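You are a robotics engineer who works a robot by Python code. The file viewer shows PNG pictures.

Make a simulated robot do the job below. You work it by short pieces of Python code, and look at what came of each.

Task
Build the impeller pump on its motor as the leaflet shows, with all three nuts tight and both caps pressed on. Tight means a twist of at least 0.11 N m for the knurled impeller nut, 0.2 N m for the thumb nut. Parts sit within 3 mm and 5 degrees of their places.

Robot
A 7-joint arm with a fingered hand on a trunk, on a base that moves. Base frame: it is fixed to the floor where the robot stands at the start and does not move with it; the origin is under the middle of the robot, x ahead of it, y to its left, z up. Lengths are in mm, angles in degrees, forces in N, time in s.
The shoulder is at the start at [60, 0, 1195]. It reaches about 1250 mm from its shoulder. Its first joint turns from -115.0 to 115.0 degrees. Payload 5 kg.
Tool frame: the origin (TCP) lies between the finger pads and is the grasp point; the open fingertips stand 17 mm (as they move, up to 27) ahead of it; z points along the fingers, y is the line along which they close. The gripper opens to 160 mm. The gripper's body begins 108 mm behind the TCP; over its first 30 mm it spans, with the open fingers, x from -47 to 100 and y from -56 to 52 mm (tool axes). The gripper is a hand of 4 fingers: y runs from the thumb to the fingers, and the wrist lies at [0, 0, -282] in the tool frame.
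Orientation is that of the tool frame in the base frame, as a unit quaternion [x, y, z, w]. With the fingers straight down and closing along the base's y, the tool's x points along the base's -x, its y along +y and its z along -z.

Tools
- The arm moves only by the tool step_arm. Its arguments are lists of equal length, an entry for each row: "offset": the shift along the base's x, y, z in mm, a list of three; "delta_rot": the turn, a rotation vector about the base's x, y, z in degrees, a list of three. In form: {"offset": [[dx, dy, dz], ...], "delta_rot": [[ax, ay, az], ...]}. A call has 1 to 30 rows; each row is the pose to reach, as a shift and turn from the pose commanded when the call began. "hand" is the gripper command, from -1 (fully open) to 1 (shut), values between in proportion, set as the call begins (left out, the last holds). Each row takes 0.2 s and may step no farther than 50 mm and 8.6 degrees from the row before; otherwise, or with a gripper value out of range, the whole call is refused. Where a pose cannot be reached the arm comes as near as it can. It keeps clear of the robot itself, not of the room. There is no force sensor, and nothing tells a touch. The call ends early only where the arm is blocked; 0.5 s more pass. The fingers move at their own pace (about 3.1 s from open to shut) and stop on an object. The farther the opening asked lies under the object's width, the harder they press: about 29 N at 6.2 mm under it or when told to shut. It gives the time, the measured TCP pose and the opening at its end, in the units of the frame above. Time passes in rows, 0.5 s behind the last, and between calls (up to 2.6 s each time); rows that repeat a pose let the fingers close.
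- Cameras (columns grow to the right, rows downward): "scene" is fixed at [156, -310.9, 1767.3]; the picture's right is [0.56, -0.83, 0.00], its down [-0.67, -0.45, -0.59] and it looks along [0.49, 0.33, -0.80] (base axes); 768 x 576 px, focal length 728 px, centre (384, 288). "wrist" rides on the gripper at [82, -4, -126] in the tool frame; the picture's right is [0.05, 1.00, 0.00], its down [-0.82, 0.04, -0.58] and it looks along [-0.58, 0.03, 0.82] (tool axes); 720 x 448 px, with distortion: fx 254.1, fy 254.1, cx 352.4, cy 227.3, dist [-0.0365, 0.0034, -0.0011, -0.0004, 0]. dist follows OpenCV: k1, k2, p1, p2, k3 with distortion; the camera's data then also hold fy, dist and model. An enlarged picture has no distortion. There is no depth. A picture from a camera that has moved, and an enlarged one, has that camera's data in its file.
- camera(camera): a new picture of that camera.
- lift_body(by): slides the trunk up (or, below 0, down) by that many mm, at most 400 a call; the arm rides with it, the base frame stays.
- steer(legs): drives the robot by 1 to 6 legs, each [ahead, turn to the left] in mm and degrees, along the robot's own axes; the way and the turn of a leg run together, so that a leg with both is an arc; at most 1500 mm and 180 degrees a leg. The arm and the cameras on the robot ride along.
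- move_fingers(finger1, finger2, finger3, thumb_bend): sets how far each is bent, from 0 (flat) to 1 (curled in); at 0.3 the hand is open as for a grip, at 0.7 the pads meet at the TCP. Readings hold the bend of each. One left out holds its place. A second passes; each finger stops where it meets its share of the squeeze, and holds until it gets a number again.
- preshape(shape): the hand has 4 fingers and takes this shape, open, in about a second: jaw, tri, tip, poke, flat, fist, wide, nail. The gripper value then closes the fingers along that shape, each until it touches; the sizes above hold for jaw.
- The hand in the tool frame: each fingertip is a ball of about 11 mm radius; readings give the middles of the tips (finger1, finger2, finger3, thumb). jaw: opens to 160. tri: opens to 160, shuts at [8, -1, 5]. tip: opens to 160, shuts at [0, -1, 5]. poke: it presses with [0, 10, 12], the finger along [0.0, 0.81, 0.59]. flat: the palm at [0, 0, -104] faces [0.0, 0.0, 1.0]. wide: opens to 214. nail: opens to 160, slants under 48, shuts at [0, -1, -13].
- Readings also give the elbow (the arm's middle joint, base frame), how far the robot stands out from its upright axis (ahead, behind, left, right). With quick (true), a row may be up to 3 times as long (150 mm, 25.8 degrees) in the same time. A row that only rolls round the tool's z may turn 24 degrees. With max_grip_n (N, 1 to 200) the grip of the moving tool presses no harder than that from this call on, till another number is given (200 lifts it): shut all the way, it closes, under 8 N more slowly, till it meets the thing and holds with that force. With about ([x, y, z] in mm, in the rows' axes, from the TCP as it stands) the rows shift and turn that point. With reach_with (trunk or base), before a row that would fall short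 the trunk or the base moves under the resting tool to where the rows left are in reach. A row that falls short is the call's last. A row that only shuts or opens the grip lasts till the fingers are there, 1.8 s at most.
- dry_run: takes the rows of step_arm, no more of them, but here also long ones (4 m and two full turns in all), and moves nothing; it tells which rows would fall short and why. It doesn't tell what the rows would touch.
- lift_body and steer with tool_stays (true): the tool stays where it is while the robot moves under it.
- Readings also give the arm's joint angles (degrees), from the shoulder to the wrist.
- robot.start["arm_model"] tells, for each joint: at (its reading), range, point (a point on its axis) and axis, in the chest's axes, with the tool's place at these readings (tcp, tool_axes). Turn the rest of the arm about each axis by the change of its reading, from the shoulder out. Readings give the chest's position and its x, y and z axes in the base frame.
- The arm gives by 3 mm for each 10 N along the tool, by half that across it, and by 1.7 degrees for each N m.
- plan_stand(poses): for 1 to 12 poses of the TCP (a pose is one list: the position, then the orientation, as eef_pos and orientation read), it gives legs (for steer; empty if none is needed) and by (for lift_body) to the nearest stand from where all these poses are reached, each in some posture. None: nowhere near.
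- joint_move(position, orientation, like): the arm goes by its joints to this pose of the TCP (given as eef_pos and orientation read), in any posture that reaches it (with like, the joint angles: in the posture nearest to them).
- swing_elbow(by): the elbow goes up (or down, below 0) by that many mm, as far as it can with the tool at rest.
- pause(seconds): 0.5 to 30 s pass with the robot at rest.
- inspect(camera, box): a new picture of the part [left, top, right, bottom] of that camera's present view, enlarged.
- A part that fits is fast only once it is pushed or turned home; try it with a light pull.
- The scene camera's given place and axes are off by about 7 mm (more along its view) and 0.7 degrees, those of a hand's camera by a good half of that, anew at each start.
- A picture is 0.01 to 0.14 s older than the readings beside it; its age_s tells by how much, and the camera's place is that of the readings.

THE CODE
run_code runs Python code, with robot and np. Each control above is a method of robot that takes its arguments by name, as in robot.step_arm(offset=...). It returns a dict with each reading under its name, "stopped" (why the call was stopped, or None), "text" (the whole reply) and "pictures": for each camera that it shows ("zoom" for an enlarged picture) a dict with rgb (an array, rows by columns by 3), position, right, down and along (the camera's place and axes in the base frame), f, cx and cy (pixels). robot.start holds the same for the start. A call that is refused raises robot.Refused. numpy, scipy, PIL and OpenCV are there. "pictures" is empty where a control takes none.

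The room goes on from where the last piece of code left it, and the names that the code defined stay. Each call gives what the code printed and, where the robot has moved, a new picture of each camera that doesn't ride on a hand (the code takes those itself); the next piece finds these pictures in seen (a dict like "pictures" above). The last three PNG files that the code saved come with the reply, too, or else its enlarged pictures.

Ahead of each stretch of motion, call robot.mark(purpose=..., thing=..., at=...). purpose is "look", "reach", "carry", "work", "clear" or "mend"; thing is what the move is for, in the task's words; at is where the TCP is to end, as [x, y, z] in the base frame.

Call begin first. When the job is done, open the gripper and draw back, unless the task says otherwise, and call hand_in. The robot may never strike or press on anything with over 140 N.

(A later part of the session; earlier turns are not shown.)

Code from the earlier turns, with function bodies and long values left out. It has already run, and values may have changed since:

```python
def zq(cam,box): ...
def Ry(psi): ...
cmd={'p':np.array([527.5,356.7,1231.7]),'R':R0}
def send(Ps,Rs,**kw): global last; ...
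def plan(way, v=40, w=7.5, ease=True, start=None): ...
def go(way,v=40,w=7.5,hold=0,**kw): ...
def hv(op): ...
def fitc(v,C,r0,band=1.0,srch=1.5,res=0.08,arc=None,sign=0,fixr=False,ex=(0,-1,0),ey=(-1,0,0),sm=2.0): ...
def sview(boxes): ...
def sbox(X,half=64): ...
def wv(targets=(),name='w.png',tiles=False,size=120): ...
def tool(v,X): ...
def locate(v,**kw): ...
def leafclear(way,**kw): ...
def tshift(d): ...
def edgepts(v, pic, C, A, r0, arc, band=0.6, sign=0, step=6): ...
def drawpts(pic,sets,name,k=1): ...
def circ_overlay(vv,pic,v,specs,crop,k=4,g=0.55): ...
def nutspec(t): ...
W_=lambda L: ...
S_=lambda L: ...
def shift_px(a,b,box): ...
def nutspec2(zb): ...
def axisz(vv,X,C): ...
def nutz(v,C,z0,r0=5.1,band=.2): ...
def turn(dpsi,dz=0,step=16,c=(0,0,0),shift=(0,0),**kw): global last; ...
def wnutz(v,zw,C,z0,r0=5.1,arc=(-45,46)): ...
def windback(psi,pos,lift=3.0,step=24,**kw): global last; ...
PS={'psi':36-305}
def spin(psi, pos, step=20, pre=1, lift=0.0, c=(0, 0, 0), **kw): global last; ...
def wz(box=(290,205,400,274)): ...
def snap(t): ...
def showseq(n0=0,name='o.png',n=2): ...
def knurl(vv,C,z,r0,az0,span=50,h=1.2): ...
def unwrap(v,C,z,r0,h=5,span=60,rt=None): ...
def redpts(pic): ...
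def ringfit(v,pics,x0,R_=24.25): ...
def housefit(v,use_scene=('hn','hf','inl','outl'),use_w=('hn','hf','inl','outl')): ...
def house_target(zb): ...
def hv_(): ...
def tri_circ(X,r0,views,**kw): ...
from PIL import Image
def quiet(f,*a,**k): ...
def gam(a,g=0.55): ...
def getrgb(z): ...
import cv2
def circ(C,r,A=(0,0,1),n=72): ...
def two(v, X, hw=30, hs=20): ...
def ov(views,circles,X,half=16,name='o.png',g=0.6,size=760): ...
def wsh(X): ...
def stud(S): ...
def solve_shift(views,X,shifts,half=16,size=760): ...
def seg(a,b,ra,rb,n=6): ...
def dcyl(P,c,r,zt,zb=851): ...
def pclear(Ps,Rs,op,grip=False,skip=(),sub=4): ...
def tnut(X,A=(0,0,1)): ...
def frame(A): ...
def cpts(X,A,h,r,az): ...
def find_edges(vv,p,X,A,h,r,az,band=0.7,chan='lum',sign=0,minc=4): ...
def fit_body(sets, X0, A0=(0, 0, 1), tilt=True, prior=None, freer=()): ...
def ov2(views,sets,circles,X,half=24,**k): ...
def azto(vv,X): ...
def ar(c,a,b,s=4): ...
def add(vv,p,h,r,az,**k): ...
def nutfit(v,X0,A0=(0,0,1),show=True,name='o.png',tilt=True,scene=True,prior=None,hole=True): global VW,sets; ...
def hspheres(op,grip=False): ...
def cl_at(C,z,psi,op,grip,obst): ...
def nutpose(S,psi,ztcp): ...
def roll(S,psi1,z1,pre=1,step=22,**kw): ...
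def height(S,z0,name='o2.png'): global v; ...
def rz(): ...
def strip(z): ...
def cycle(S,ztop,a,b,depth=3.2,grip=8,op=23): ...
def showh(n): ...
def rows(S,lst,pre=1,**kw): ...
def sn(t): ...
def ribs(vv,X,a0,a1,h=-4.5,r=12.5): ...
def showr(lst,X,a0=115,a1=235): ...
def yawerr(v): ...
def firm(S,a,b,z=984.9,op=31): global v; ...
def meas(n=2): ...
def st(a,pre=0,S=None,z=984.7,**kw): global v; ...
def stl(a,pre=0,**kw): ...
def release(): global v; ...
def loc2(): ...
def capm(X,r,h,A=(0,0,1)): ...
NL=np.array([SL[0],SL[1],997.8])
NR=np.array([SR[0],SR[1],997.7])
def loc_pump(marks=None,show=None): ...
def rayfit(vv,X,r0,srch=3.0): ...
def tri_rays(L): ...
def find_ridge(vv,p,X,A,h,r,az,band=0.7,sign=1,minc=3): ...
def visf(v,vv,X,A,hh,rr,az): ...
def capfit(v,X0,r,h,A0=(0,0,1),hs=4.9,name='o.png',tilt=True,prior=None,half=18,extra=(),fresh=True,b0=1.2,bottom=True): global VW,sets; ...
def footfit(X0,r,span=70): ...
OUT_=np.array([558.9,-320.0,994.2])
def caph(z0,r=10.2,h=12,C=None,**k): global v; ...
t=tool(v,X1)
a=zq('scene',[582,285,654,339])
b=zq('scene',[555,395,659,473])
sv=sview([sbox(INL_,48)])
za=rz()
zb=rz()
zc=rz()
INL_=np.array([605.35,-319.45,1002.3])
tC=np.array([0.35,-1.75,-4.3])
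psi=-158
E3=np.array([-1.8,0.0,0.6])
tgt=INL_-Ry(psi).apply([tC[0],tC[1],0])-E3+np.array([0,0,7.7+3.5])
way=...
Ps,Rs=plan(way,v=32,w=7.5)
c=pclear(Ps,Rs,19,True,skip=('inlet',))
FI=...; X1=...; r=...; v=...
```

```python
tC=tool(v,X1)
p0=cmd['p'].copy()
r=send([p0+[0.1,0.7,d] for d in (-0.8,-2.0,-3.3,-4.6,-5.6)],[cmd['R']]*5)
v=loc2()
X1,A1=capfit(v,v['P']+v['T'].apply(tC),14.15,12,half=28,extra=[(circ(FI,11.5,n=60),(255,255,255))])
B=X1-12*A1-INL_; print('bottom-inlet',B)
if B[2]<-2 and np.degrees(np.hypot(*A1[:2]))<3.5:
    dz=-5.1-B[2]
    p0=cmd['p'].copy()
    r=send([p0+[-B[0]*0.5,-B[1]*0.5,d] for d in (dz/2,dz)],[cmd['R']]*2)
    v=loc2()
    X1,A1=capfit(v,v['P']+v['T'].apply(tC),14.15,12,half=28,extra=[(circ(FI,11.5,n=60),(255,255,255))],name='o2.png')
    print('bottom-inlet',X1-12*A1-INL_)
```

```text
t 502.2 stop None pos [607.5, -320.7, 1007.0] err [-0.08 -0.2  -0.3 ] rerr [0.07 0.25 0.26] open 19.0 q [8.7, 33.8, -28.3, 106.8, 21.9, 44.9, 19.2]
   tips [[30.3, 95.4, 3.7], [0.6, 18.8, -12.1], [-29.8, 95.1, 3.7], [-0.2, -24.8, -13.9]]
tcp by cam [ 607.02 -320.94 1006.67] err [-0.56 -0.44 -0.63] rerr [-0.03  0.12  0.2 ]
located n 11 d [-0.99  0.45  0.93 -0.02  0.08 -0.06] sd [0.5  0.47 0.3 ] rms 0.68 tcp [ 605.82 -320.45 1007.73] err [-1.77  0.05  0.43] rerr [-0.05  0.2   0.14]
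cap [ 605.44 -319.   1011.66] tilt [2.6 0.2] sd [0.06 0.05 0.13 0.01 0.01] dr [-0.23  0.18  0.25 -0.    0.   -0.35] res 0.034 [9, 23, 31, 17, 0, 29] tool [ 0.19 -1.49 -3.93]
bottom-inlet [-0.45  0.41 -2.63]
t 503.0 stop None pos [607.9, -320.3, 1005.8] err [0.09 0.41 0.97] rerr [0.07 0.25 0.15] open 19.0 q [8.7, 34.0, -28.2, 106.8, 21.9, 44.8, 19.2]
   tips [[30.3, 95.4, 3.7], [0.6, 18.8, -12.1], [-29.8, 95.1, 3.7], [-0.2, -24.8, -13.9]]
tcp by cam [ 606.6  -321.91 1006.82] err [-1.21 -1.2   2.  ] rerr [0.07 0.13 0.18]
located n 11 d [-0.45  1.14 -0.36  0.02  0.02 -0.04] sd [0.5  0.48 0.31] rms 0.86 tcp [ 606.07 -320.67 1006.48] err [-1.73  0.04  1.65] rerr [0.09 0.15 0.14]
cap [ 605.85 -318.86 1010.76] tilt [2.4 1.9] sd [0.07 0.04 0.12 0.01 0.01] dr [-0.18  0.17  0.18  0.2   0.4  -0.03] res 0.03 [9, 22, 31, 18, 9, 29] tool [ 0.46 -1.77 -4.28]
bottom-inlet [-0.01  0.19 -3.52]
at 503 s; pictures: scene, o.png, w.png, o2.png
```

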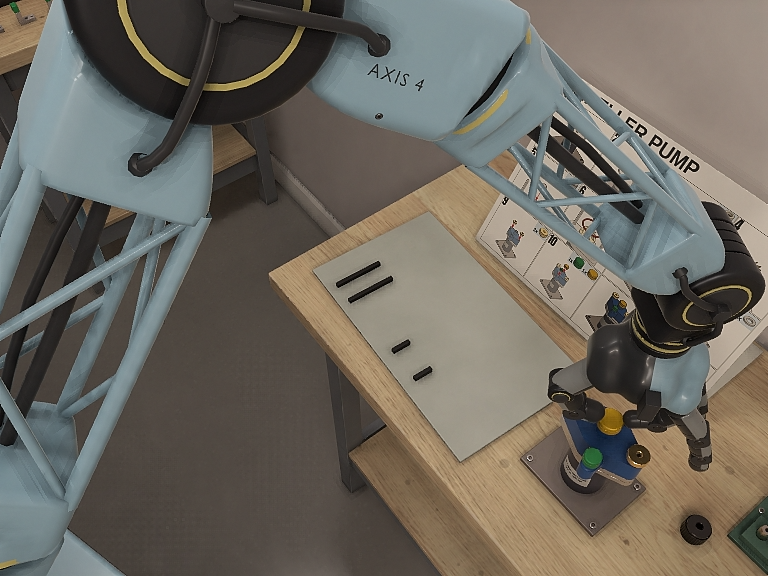

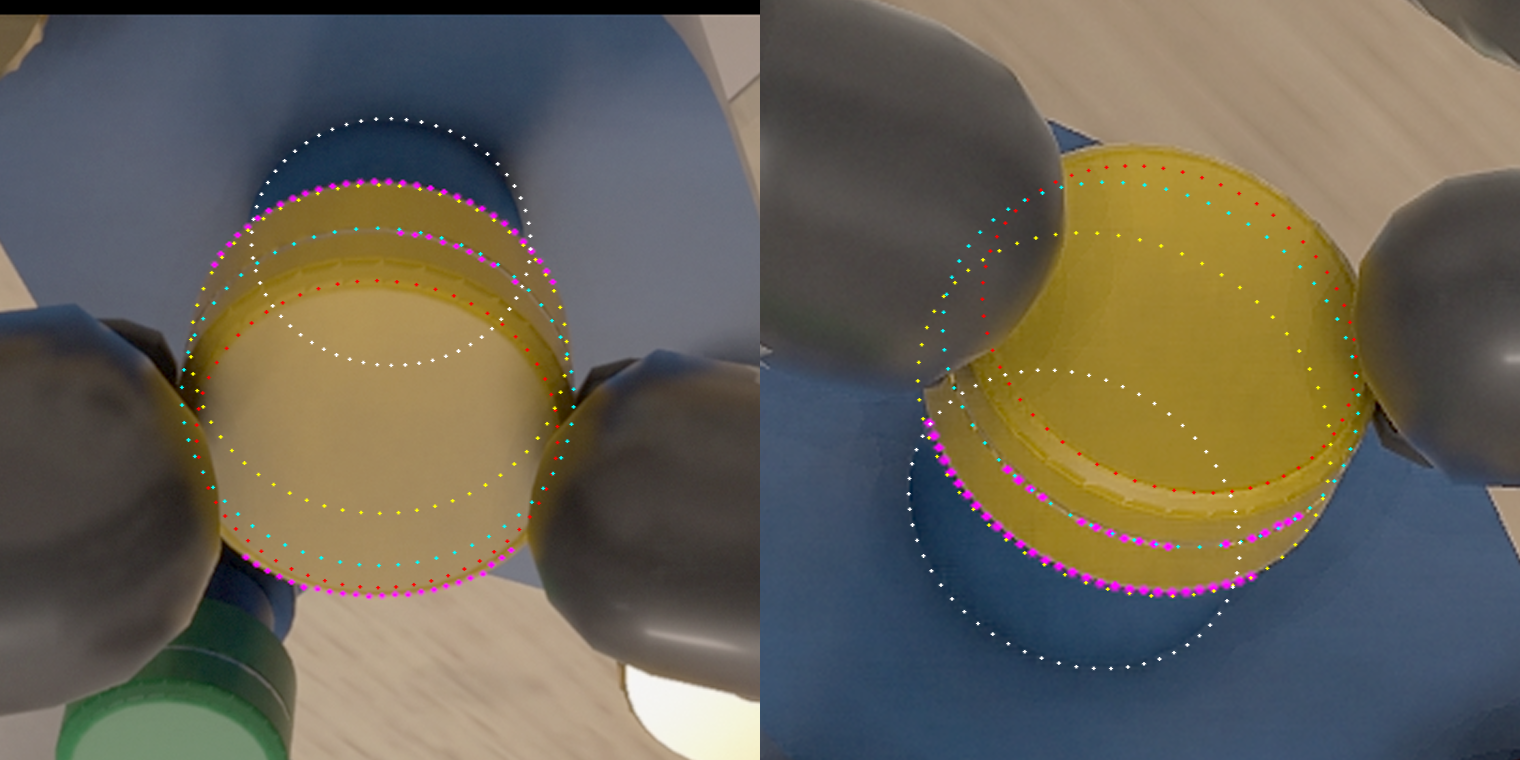

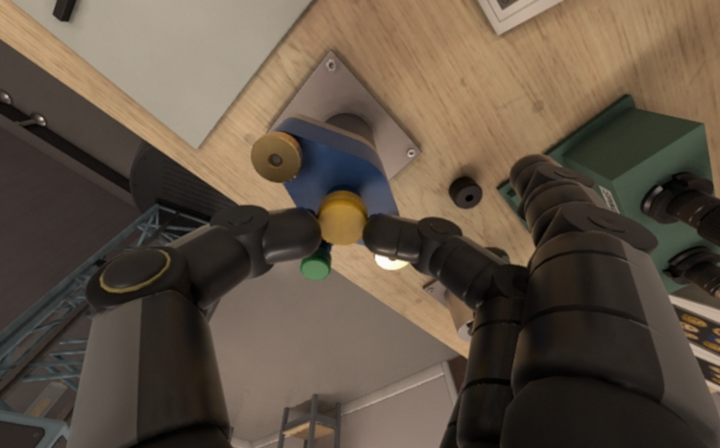

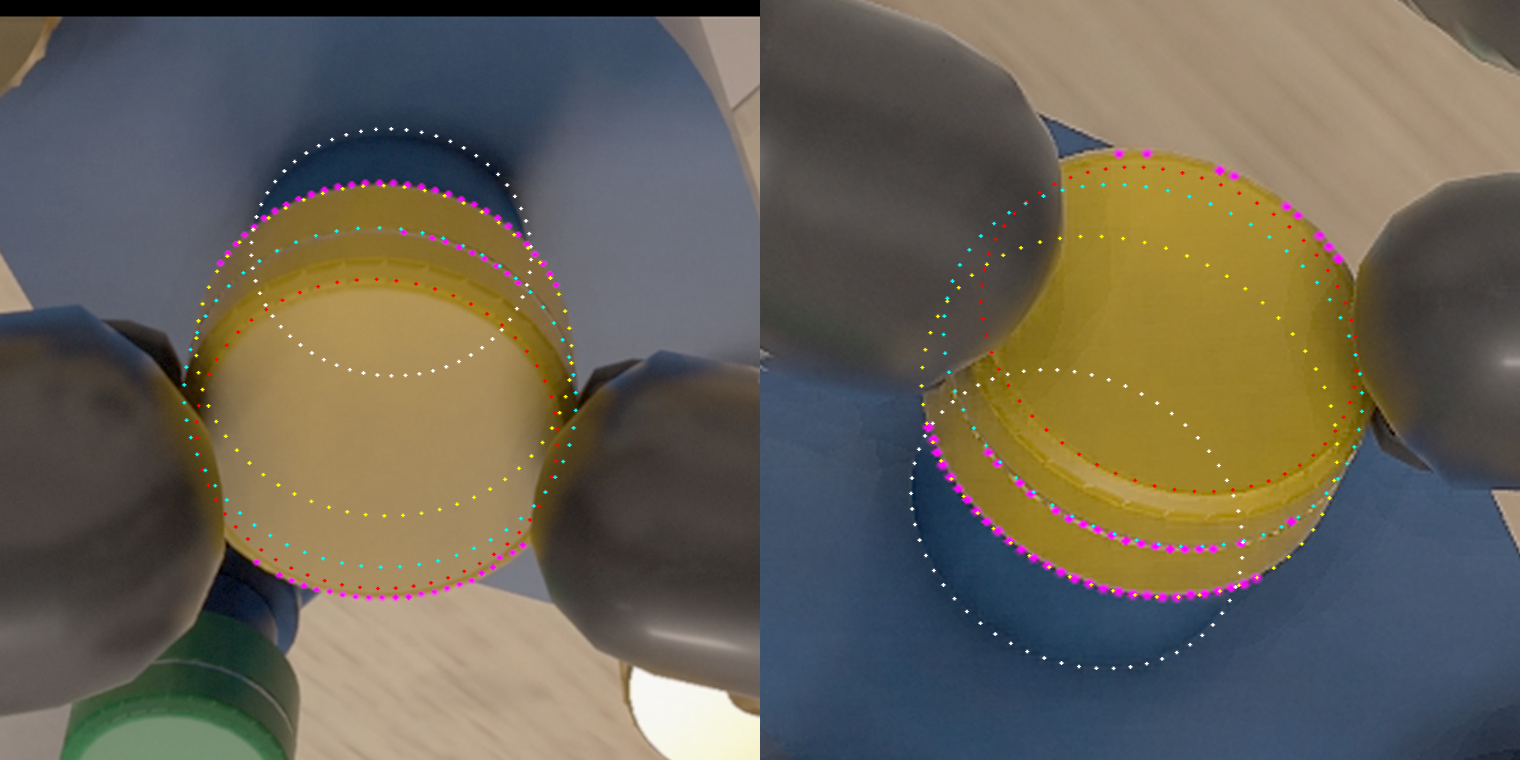

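```python
robot.mark(purpose='work',thing='yellow cap',at=[605,-319,1006])
p0=cmd['p'].copy()
ES=np.array([-1.75,0.0,0.5])
PC=np.r_[INL_[:2],0]-Ry(psi).apply([0,-0.6,0])-ES*[1,1,0]
r=send([p0,PC+[0,0,1009.5],PC+[0,0,1014]],[cmd['R']]*3,hand=hv(28),max_grip_n=20)
v=loc2()
X1,A1=capfit(v,np.r_[INL_[:2],1009.8],14.15,12,half=28,b0=1.6,extra=[(circ(FI,11.5,n=60),(255,255,255))])
```

```text
t 504.8 stop None pos [606.0, -319.0, 1015.1] err [-1.32  1.01  1.1 ] rerr [0.07 0.25 0.26] open 27.6 q [8.3, 33.2, -28.5, 106.7, 21.5, 45.6, 19.6]
   tips [[30.1, 124.4, -13.8], [0.1, 24.0, -10.4], [-29.8, 123.7, -16.0], [0.6, -26.9, -13.7]]
tcp by cam [ 607.63 -320.85 1015.23] err [ 0.31 -0.84  1.23] rerr [0.03 0.03 0.23]
located n 12 d [-1.46  1.13  0.28  0.02  0.1  -0.08] sd [0.51 0.46 0.27] rms 0.56 tcp [ 605.91 -319.58 1015.63] err [-1.42  0.43  1.63] rerr [0.05 0.13 0.15]
cap [ 605.57 -319.26 1009.22] tilt [ 0.7 -0.6] sd [0.06 0.04 0.11 0.01 0.01] dr [-0.22  0.48  0.06  0.12  0.18 -0.01] res 0.041 [4, 26, 31, 20, 4, 31] tool [-0.18 -0.41  6.41]
at 505 s; pictures: scene, w.png, o.png
```

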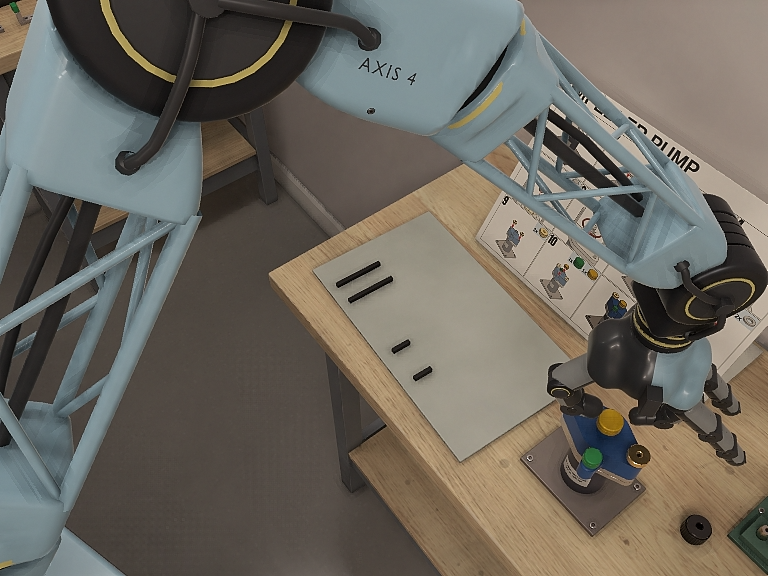

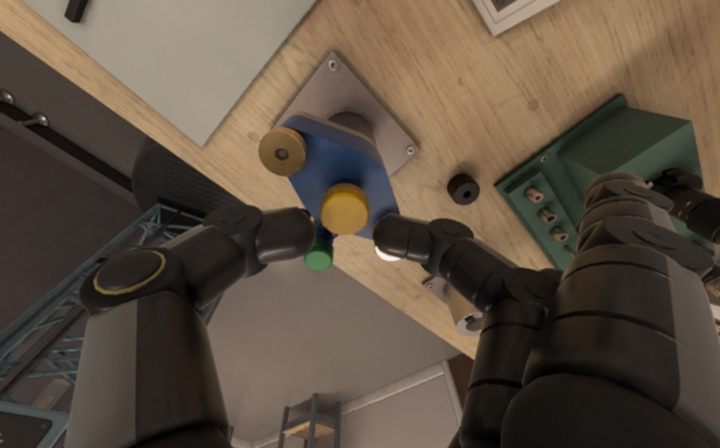

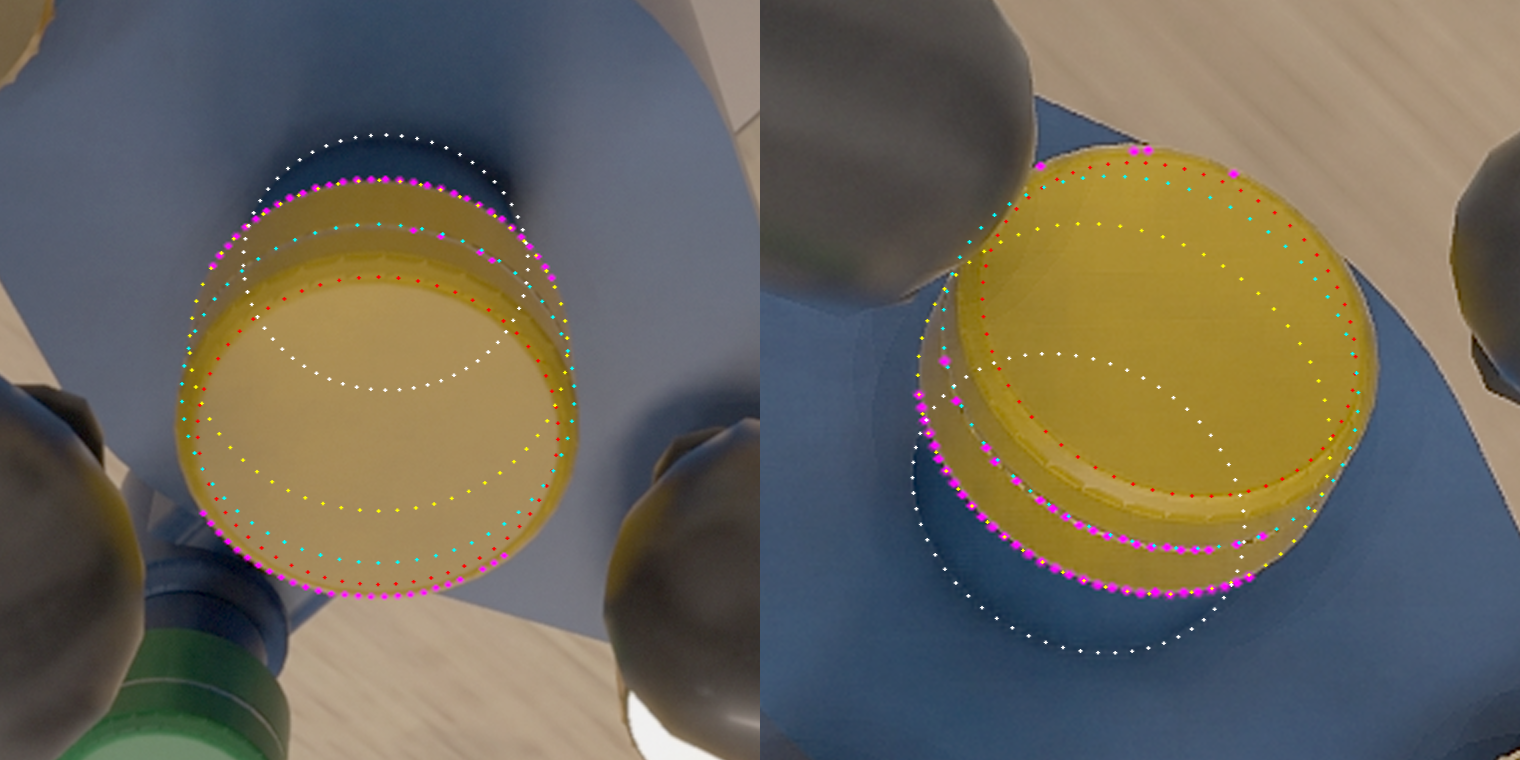

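```python
def caph2(z0,name='o.png'):
    global v
    v=loc2()
    X,A=capfit(v,np.r_[INL_[:2],z0],14.15,12,half=28,tilt=False,prior=[0.15,0.15,5],b0=1.8,extra=[(circ(FI,11.5,n=60),(255,255,255))],name=name)
    print('force ~',round((v['P'][2]-cmd['p'][2]-0.6)/0.3,1),'N; nail over top',round(v['P'][2]-X[2],2))
    return X
r=send([PC+[0,0,z] for z in (1014,1011.5,1009,1006.5,1004,1001.5,999,997,995.7)],[cmd['R']]*9,hand=1,max_grip_n=20)
X1=caph2(1008)
```

```text
t 507.9 stop None pos [608.0, -320.0, 1005.2] err [0.68 0.01 9.5 ] rerr [ 0.13 -0.09  0.01] open 0.1 q [8.9, 34.1, -27.9, 107.0, 22.2, 44.4, 19.1]
   tips [[30.2, 94.7, 3.8], [-0.4, 5.6, -14.2], [-30.4, 94.6, 4.8], [-0.1, -10.2, -15.8]]
tcp by cam [ 606.65 -320.62 1004.39] err [-0.68 -0.61  8.69] rerr [ 0.07 -0.05  0.1 ]
located n 10 d [-0.79  0.65  0.    0.02  0.05 -0.01] sd [0.49 0.48 0.3 ] rms 0.64 tcp [ 605.74 -319.91 1004.45] err [-1.59  0.1   8.75] rerr [ 0.09 -0.    0.1 ]
cap [ 605.44 -319.35 1007.84] tilt [0. 0.] sd [0.05 0.03 0.1  0.2  0.2 ] dr [-0.25  0.   -0.1   0.1   0.    0.04] res 0.028 [7, 0, 31, 19, 0, 29] tool [-0.06 -0.64 -3.39]
force ~ 27.2 N; nail over top -3.39
at 508 s; pictures: scene, w.png, o.png
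```

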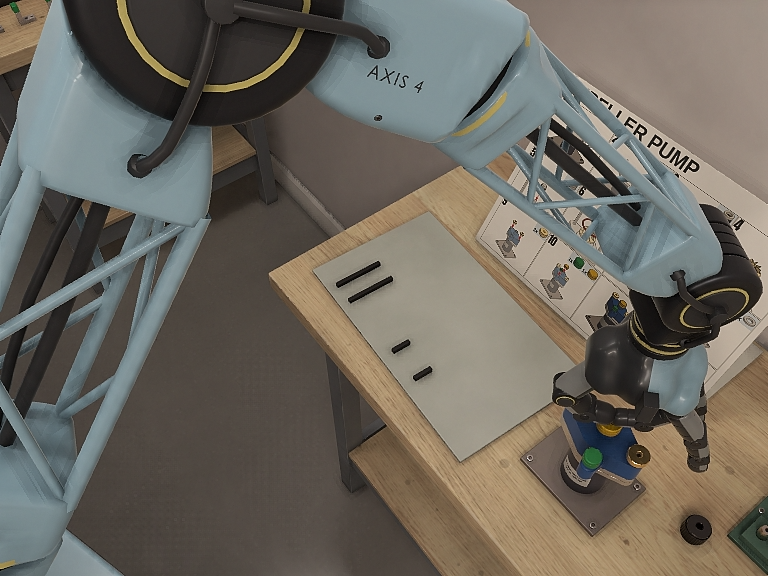

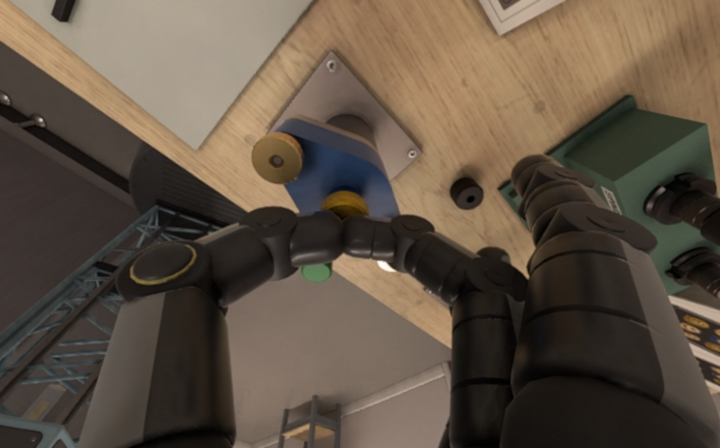

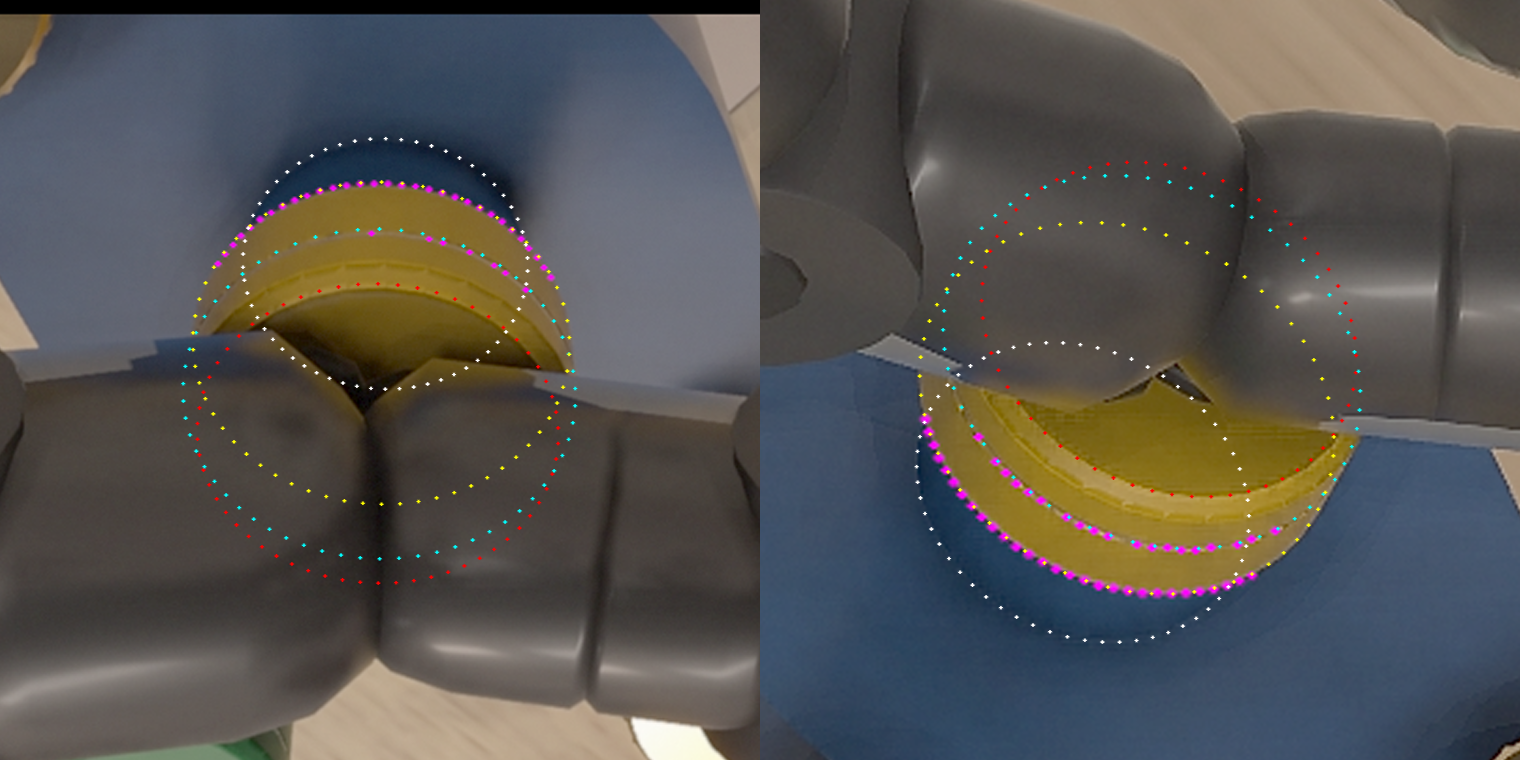

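```python
r=send([PC+[0,0,z] for z in (999.5,1004.5,1009.3)],[cmd['R']]*3)
r=send([PC+[0,0,z] for z in (1009.6,1006.3,1002.9)],[cmd['R']]*3,hand=hv(27),max_grip_n=20)
X1=caph2(1007.8)
t=tool(v,X1)
if t[2]<-3 and abs(t[1])<2.5:
    p0=cmd['p'].copy()
    r=send([p0,p0,p0+[0,0,0.8],p0+[0,0,1.6]],[cmd['R']]*4,hand=1,max_grip_n=3)
    X1=caph2(1008.0,name='o2.png')
```

```text
t 508.9 stop None pos [606.2, -319.4, 1009.7] err [-1.12  0.61  0.4 ] rerr [-0.02  0.11  0.15] open 0.1 q [8.6, 33.5, -28.2, 107.0, 21.7, 45.0, 19.5]
   tips [[30.2, 94.7, 3.8], [-0.7, 6.0, -12.6], [-30.4, 94.6, 4.8], [-0.2, -11.6, -15.5]]
t 510.8 stop None pos [606.7, -319.7, 1003.0] err [-0.62  0.31  0.1 ] rerr [0.09 0.13 0.15] open 26.9 q [8.8, 34.1, -27.9, 107.1, 22.0, 44.4, 19.2]
   tips [[30.4, 122.8, -12.7], [0.3, 24.4, -11.5], [-30.4, 123.7, -14.8], [0.0, -26.1, -13.4]]
tcp by cam [ 606.17 -319.9  1002.81] err [-1.15  0.11 -0.09] rerr [0.1  0.13 0.15]
located n 12 d [-0.82  0.81  0.46 -0.03  0.06 -0.01] sd [0.49 0.44 0.3 ] rms 0.60 tcp [ 605.22 -319.14 1003.37] err [-2.11  0.86  0.47] rerr [0.07 0.19 0.14]
cap [ 605.14 -319.26 1008.28] tilt [0. 0.] sd [0.05 0.03 0.09 0.2  0.2 ] dr [-0.02  0.15  0.18  0.07  0.32 -0.02] res 0.051 [10, 21, 31, 21, 12, 31] tool [-0.13  0.07 -4.9 ]
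force ~ -0.4 N; nail over top -4.9
t 512.2 stop None pos [607.3, -321.4, 1005.5] err [-0.02 -1.39  1.  ] rerr [-0.02  0.11  0.15] open 18.5 q [8.8, 34.0, -28.0, 107.0, 21.9, 44.5, 19.2]
   tips [[29.9, 111.9, -4.3], [-0.1, 20.4, -11.2], [-30.3, 110.9, -4.9], [0.4, -22.5, -14.4]]
tcp by cam [ 606.58 -320.19 1005.15] err [-0.74 -0.19  0.65] rerr [-0.05  0.09  0.19]
located n 11 d [-0.95  0.65 -0.82  0.03  0.06 -0.04] sd [0.49 0.45 0.31] rms 0.60 tcp [ 605.48 -319.43 1004.38] err [-1.84  0.58 -0.12] rerr [-0.02  0.15  0.15]
cap [ 605.02 -319.19 1008.42] tilt [0. 0.] sd [0.05 0.03 0.1  0.2  0.2 ] dr [ 0.13  0.15  0.32  0.05  0.29 -0.04] res 0.048 [10, 21, 31, 19, 9, 30] tool [-0.35 -0.39 -4.03]
force ~ -2.4 N; nail over top -4.03
at 512 s; pictures: scene, o.png, w.png, o2.png
```

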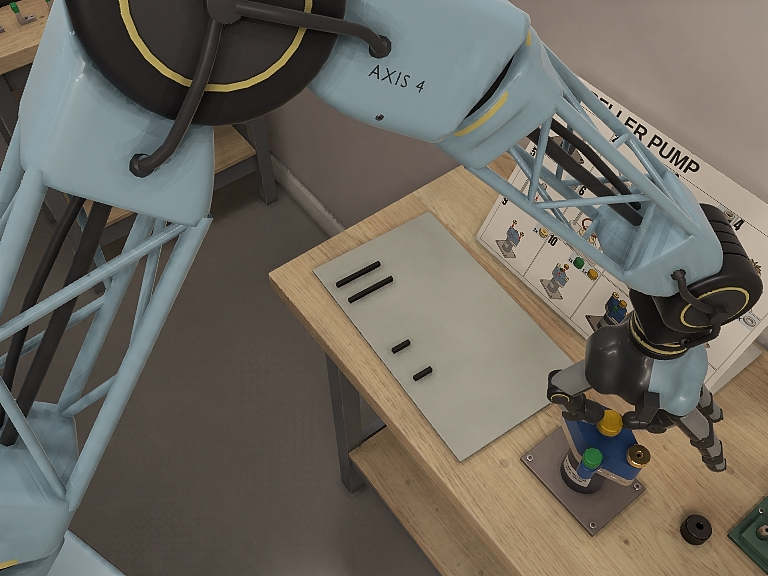

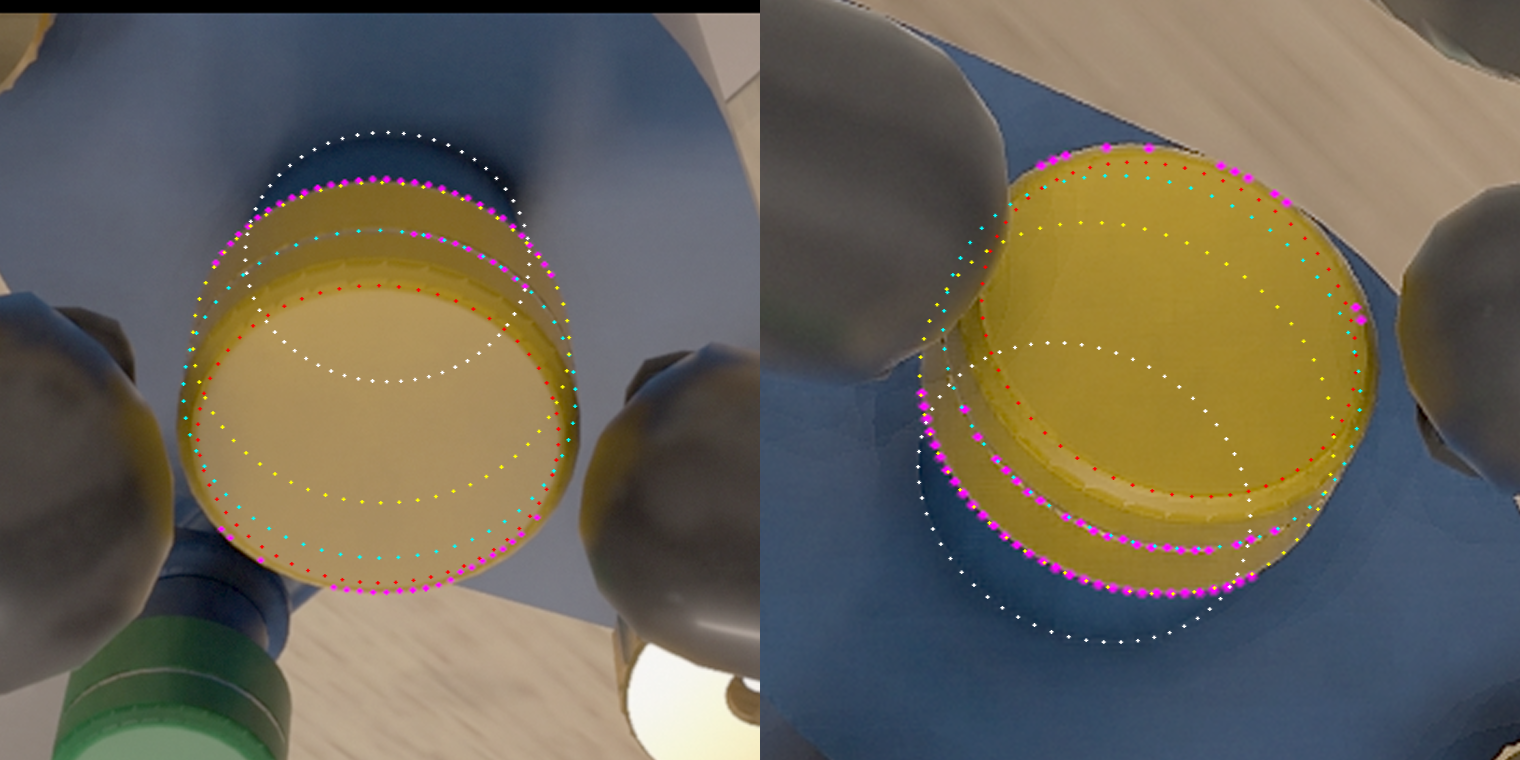

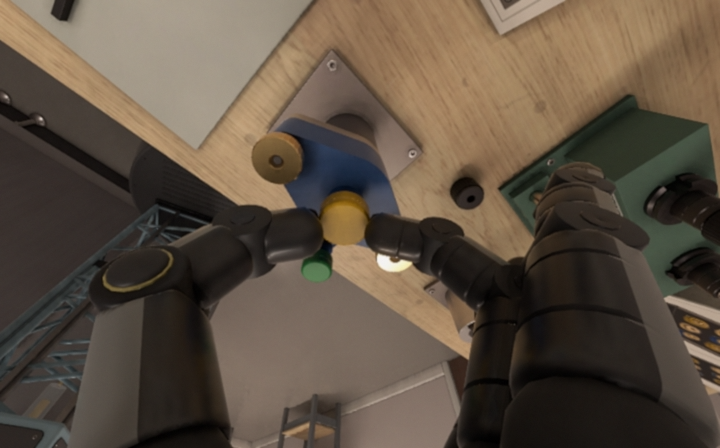

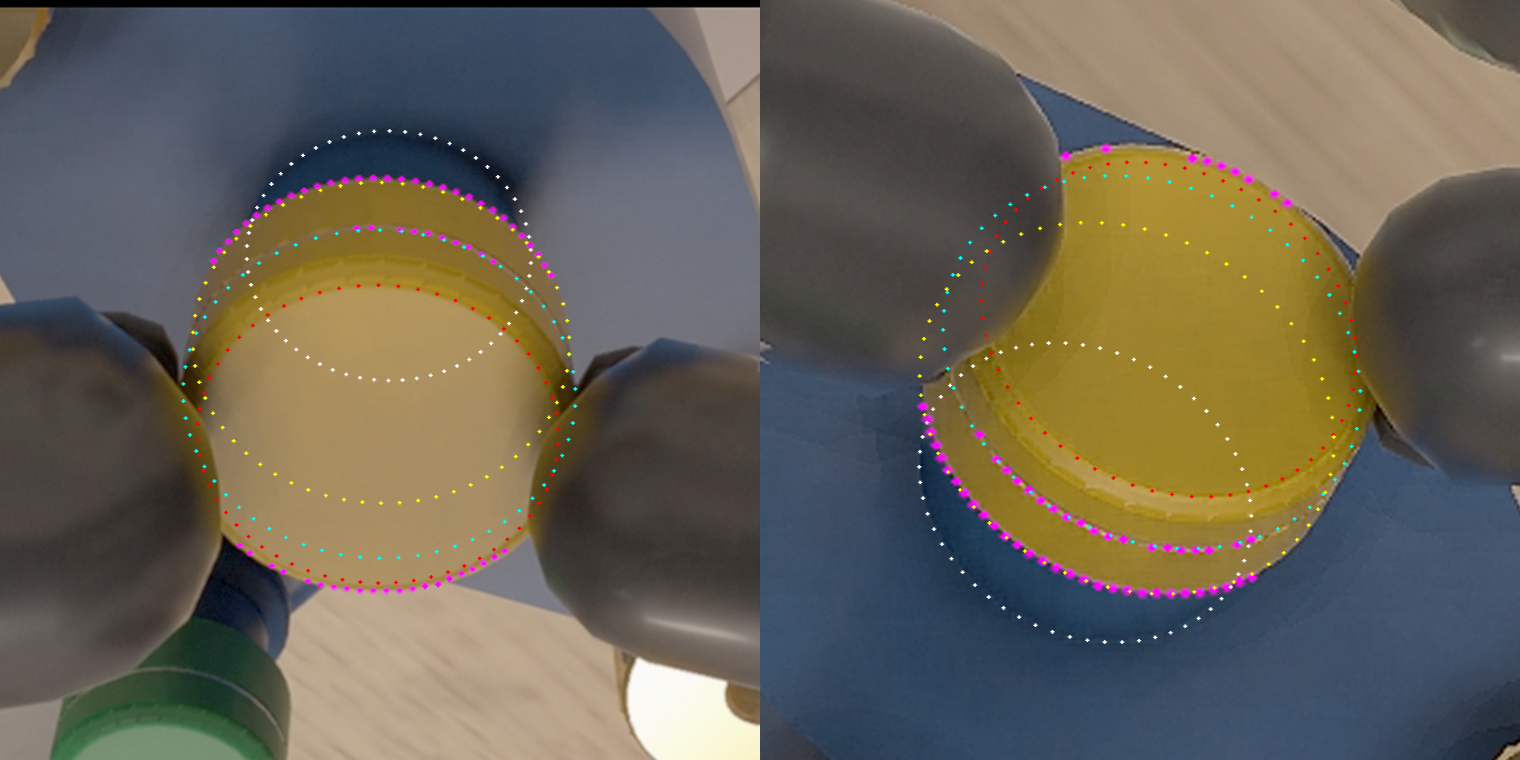

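```python
p0=cmd['p'].copy()
fin=np.array([520,-130,1140.])
robot.mark(purpose='clear',thing='yellow cap',at=[float(x) for x in fin])
r=send([p0,p0+[0,0,8],p0+[0,0,24],p0+[-2,4,46]],[cmd['R']]*4,hand=hv(32),max_grip_n=20)
way=[(p0+[-25,55,95],Ry(-150)),(fin,Ry(-135))]
print(leafclear(way))
r=go(way,v=36,w=7,hold=2,hand=-1)
print(r['opening'])
a=zq('scene',[535,375,679,483])
Image.fromarray(gam(a['rgb'],.75)).save('c.png')
v=wv([],tiles=True); _=locate(v,thr=0.6)
```

```text
t 514.5 stop None pos [604.8, -315.5, 1052.5] err [-0.52  0.51  2.  ] rerr [-0.11 -0.02  0.15] open 31.2 q [6.9, 30.0, -29.7, 106.6, 19.3, 48.5, 21.5]
   tips [[29.9, 124.7, -15.7], [0.5, 26.6, -11.2], [-29.6, 116.4, -6.7], [0.4, -28.1, -13.7]]
149.6
t 516.8 stop None pos [519.9, -128.7, 1141.3] err [-0.1  1.3  1.3] rerr [ 0.15 -0.06 -0.08] open 159.9 q [-8.8, 7.0, -26.3, 123.7, 4.4, 50.0, 24.9]
   tips [[29.9, 124.7, -15.7], [0.0, 89.3, 5.9], [-29.6, 116.4, -6.7], [0.5, -92.7, 4.2]]
159.9
tcp by cam [ 521.23 -130.46 1142.51] err [ 1.23 -0.46  2.51] rerr [ 0.18 -0.11  0.04]
located n 33 d [-0.96  0.58 -0.87  0.04  0.06 -0.01] sd [0.59 0.42 0.36] rms 0.50 tcp [ 520.13 -129.78 1141.65] err [0.13 0.22 1.65] rerr [ 0.22 -0.05  0.03]
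at 517 s; pictures: scene, c.png, w.png
```

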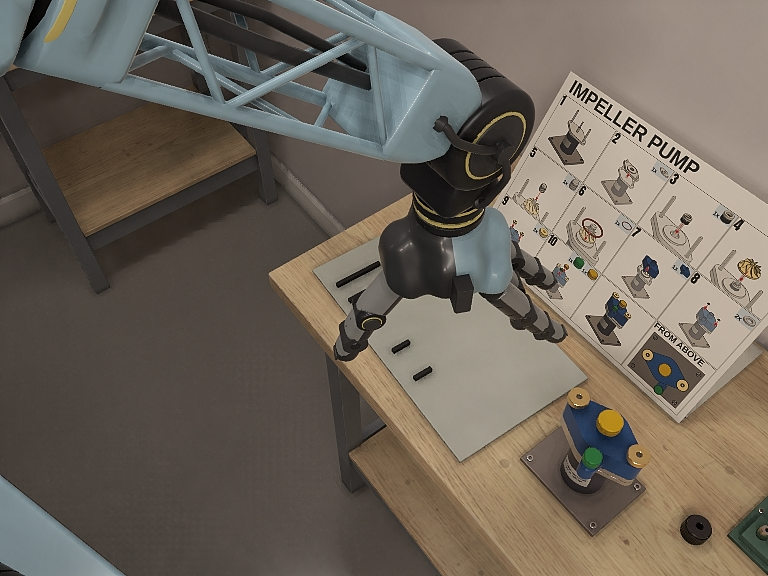

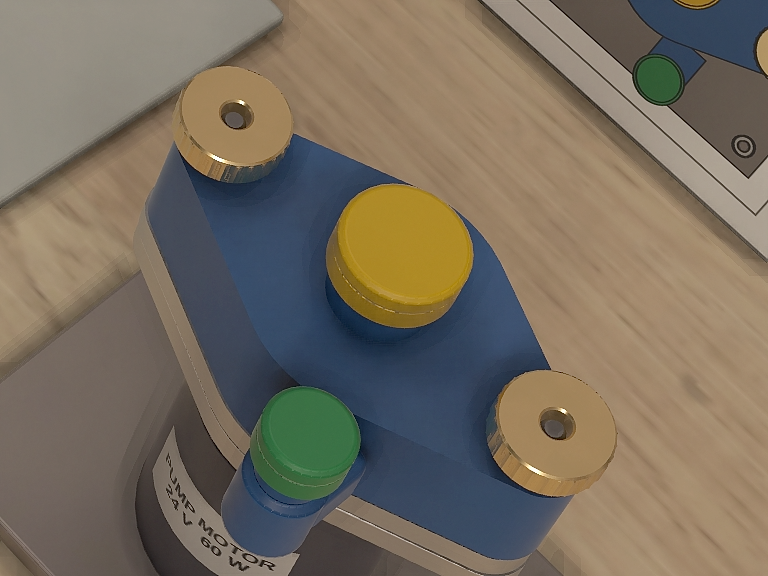

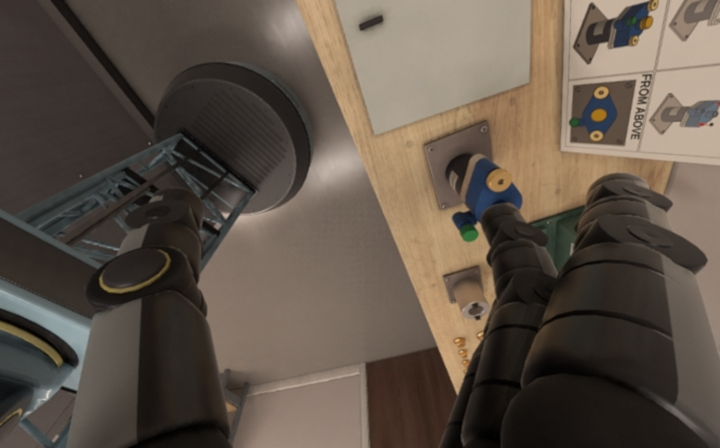

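```python
ims=[]
for X,circles,half in ((np.r_[OUT_[:2],999.6],capm(np.r_[OUT_[:2],999.6],10.2,12),20),(np.r_[INL_[:2],1007.85],capm(np.r_[605.42,-319.38,1007.85],14.15,12),22),(NL,tnut(NL),20),(NR,tnut(NR),20)):
    sv=sview([sbox(X,48)])
    ov([(sv,sv['pics'][-1])],circles,X-[0,0,5],half=half,name='t.png',size=400); ims.append(np.array(Image.open('t.png')))
Image.fromarray(np.hstack(ims)).save('o.png')
z=zq('wrist',[430,150,560,250]); Image.fromarray(gam(z['rgb'],.6)).save('c.png')
a=zq('scene',[630,325,718,415]); Image.fromarray(gam(a['rgb'],.8)).save('t.png')
```

```text
at 517 s; pictures: o.png, c.png, t.png
```

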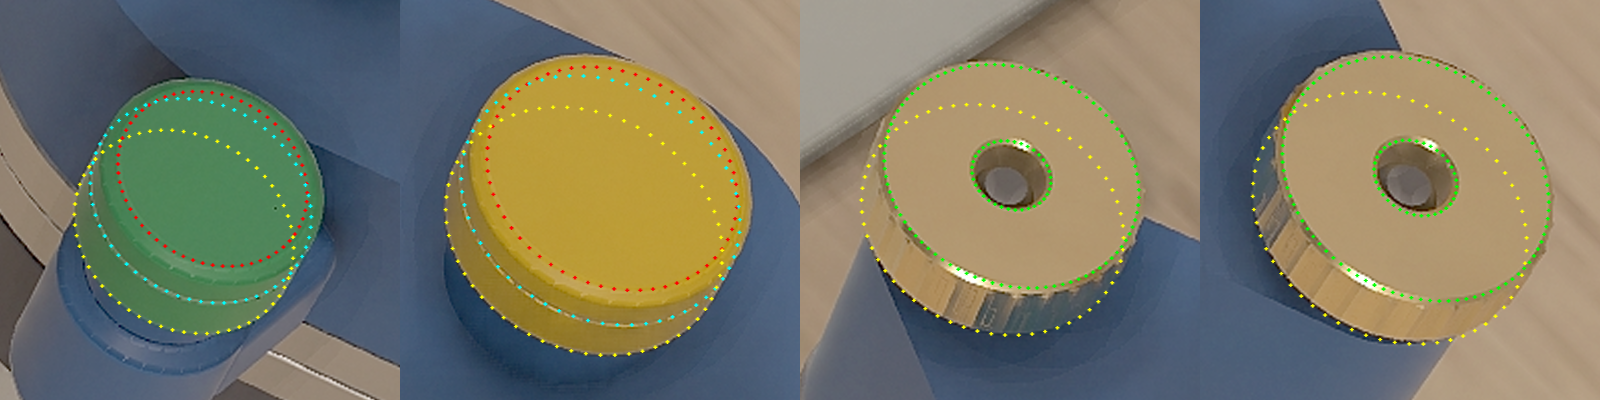

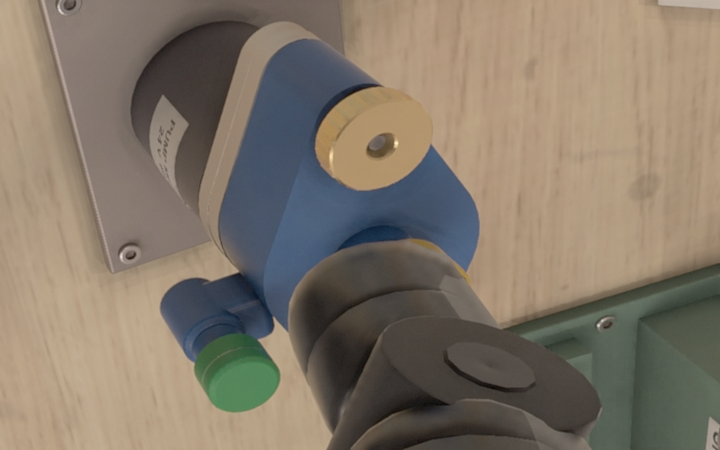

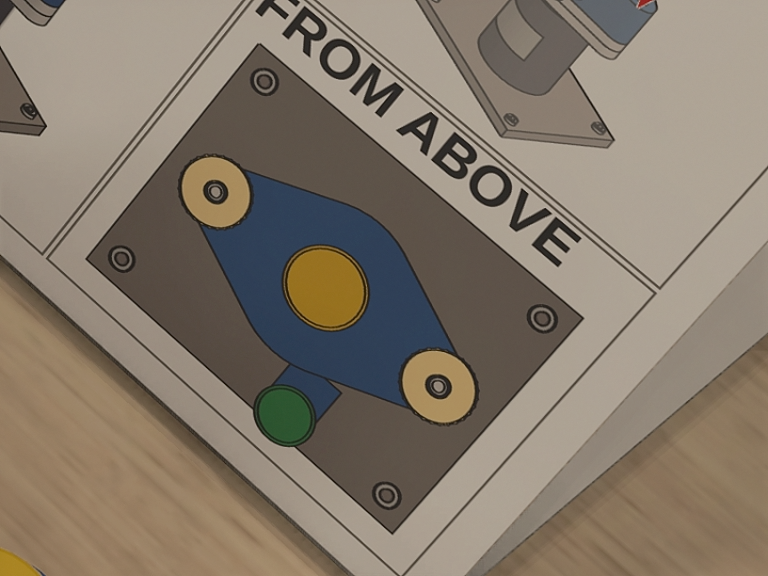

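Request:
hand_in()

```text
Handed in.
```

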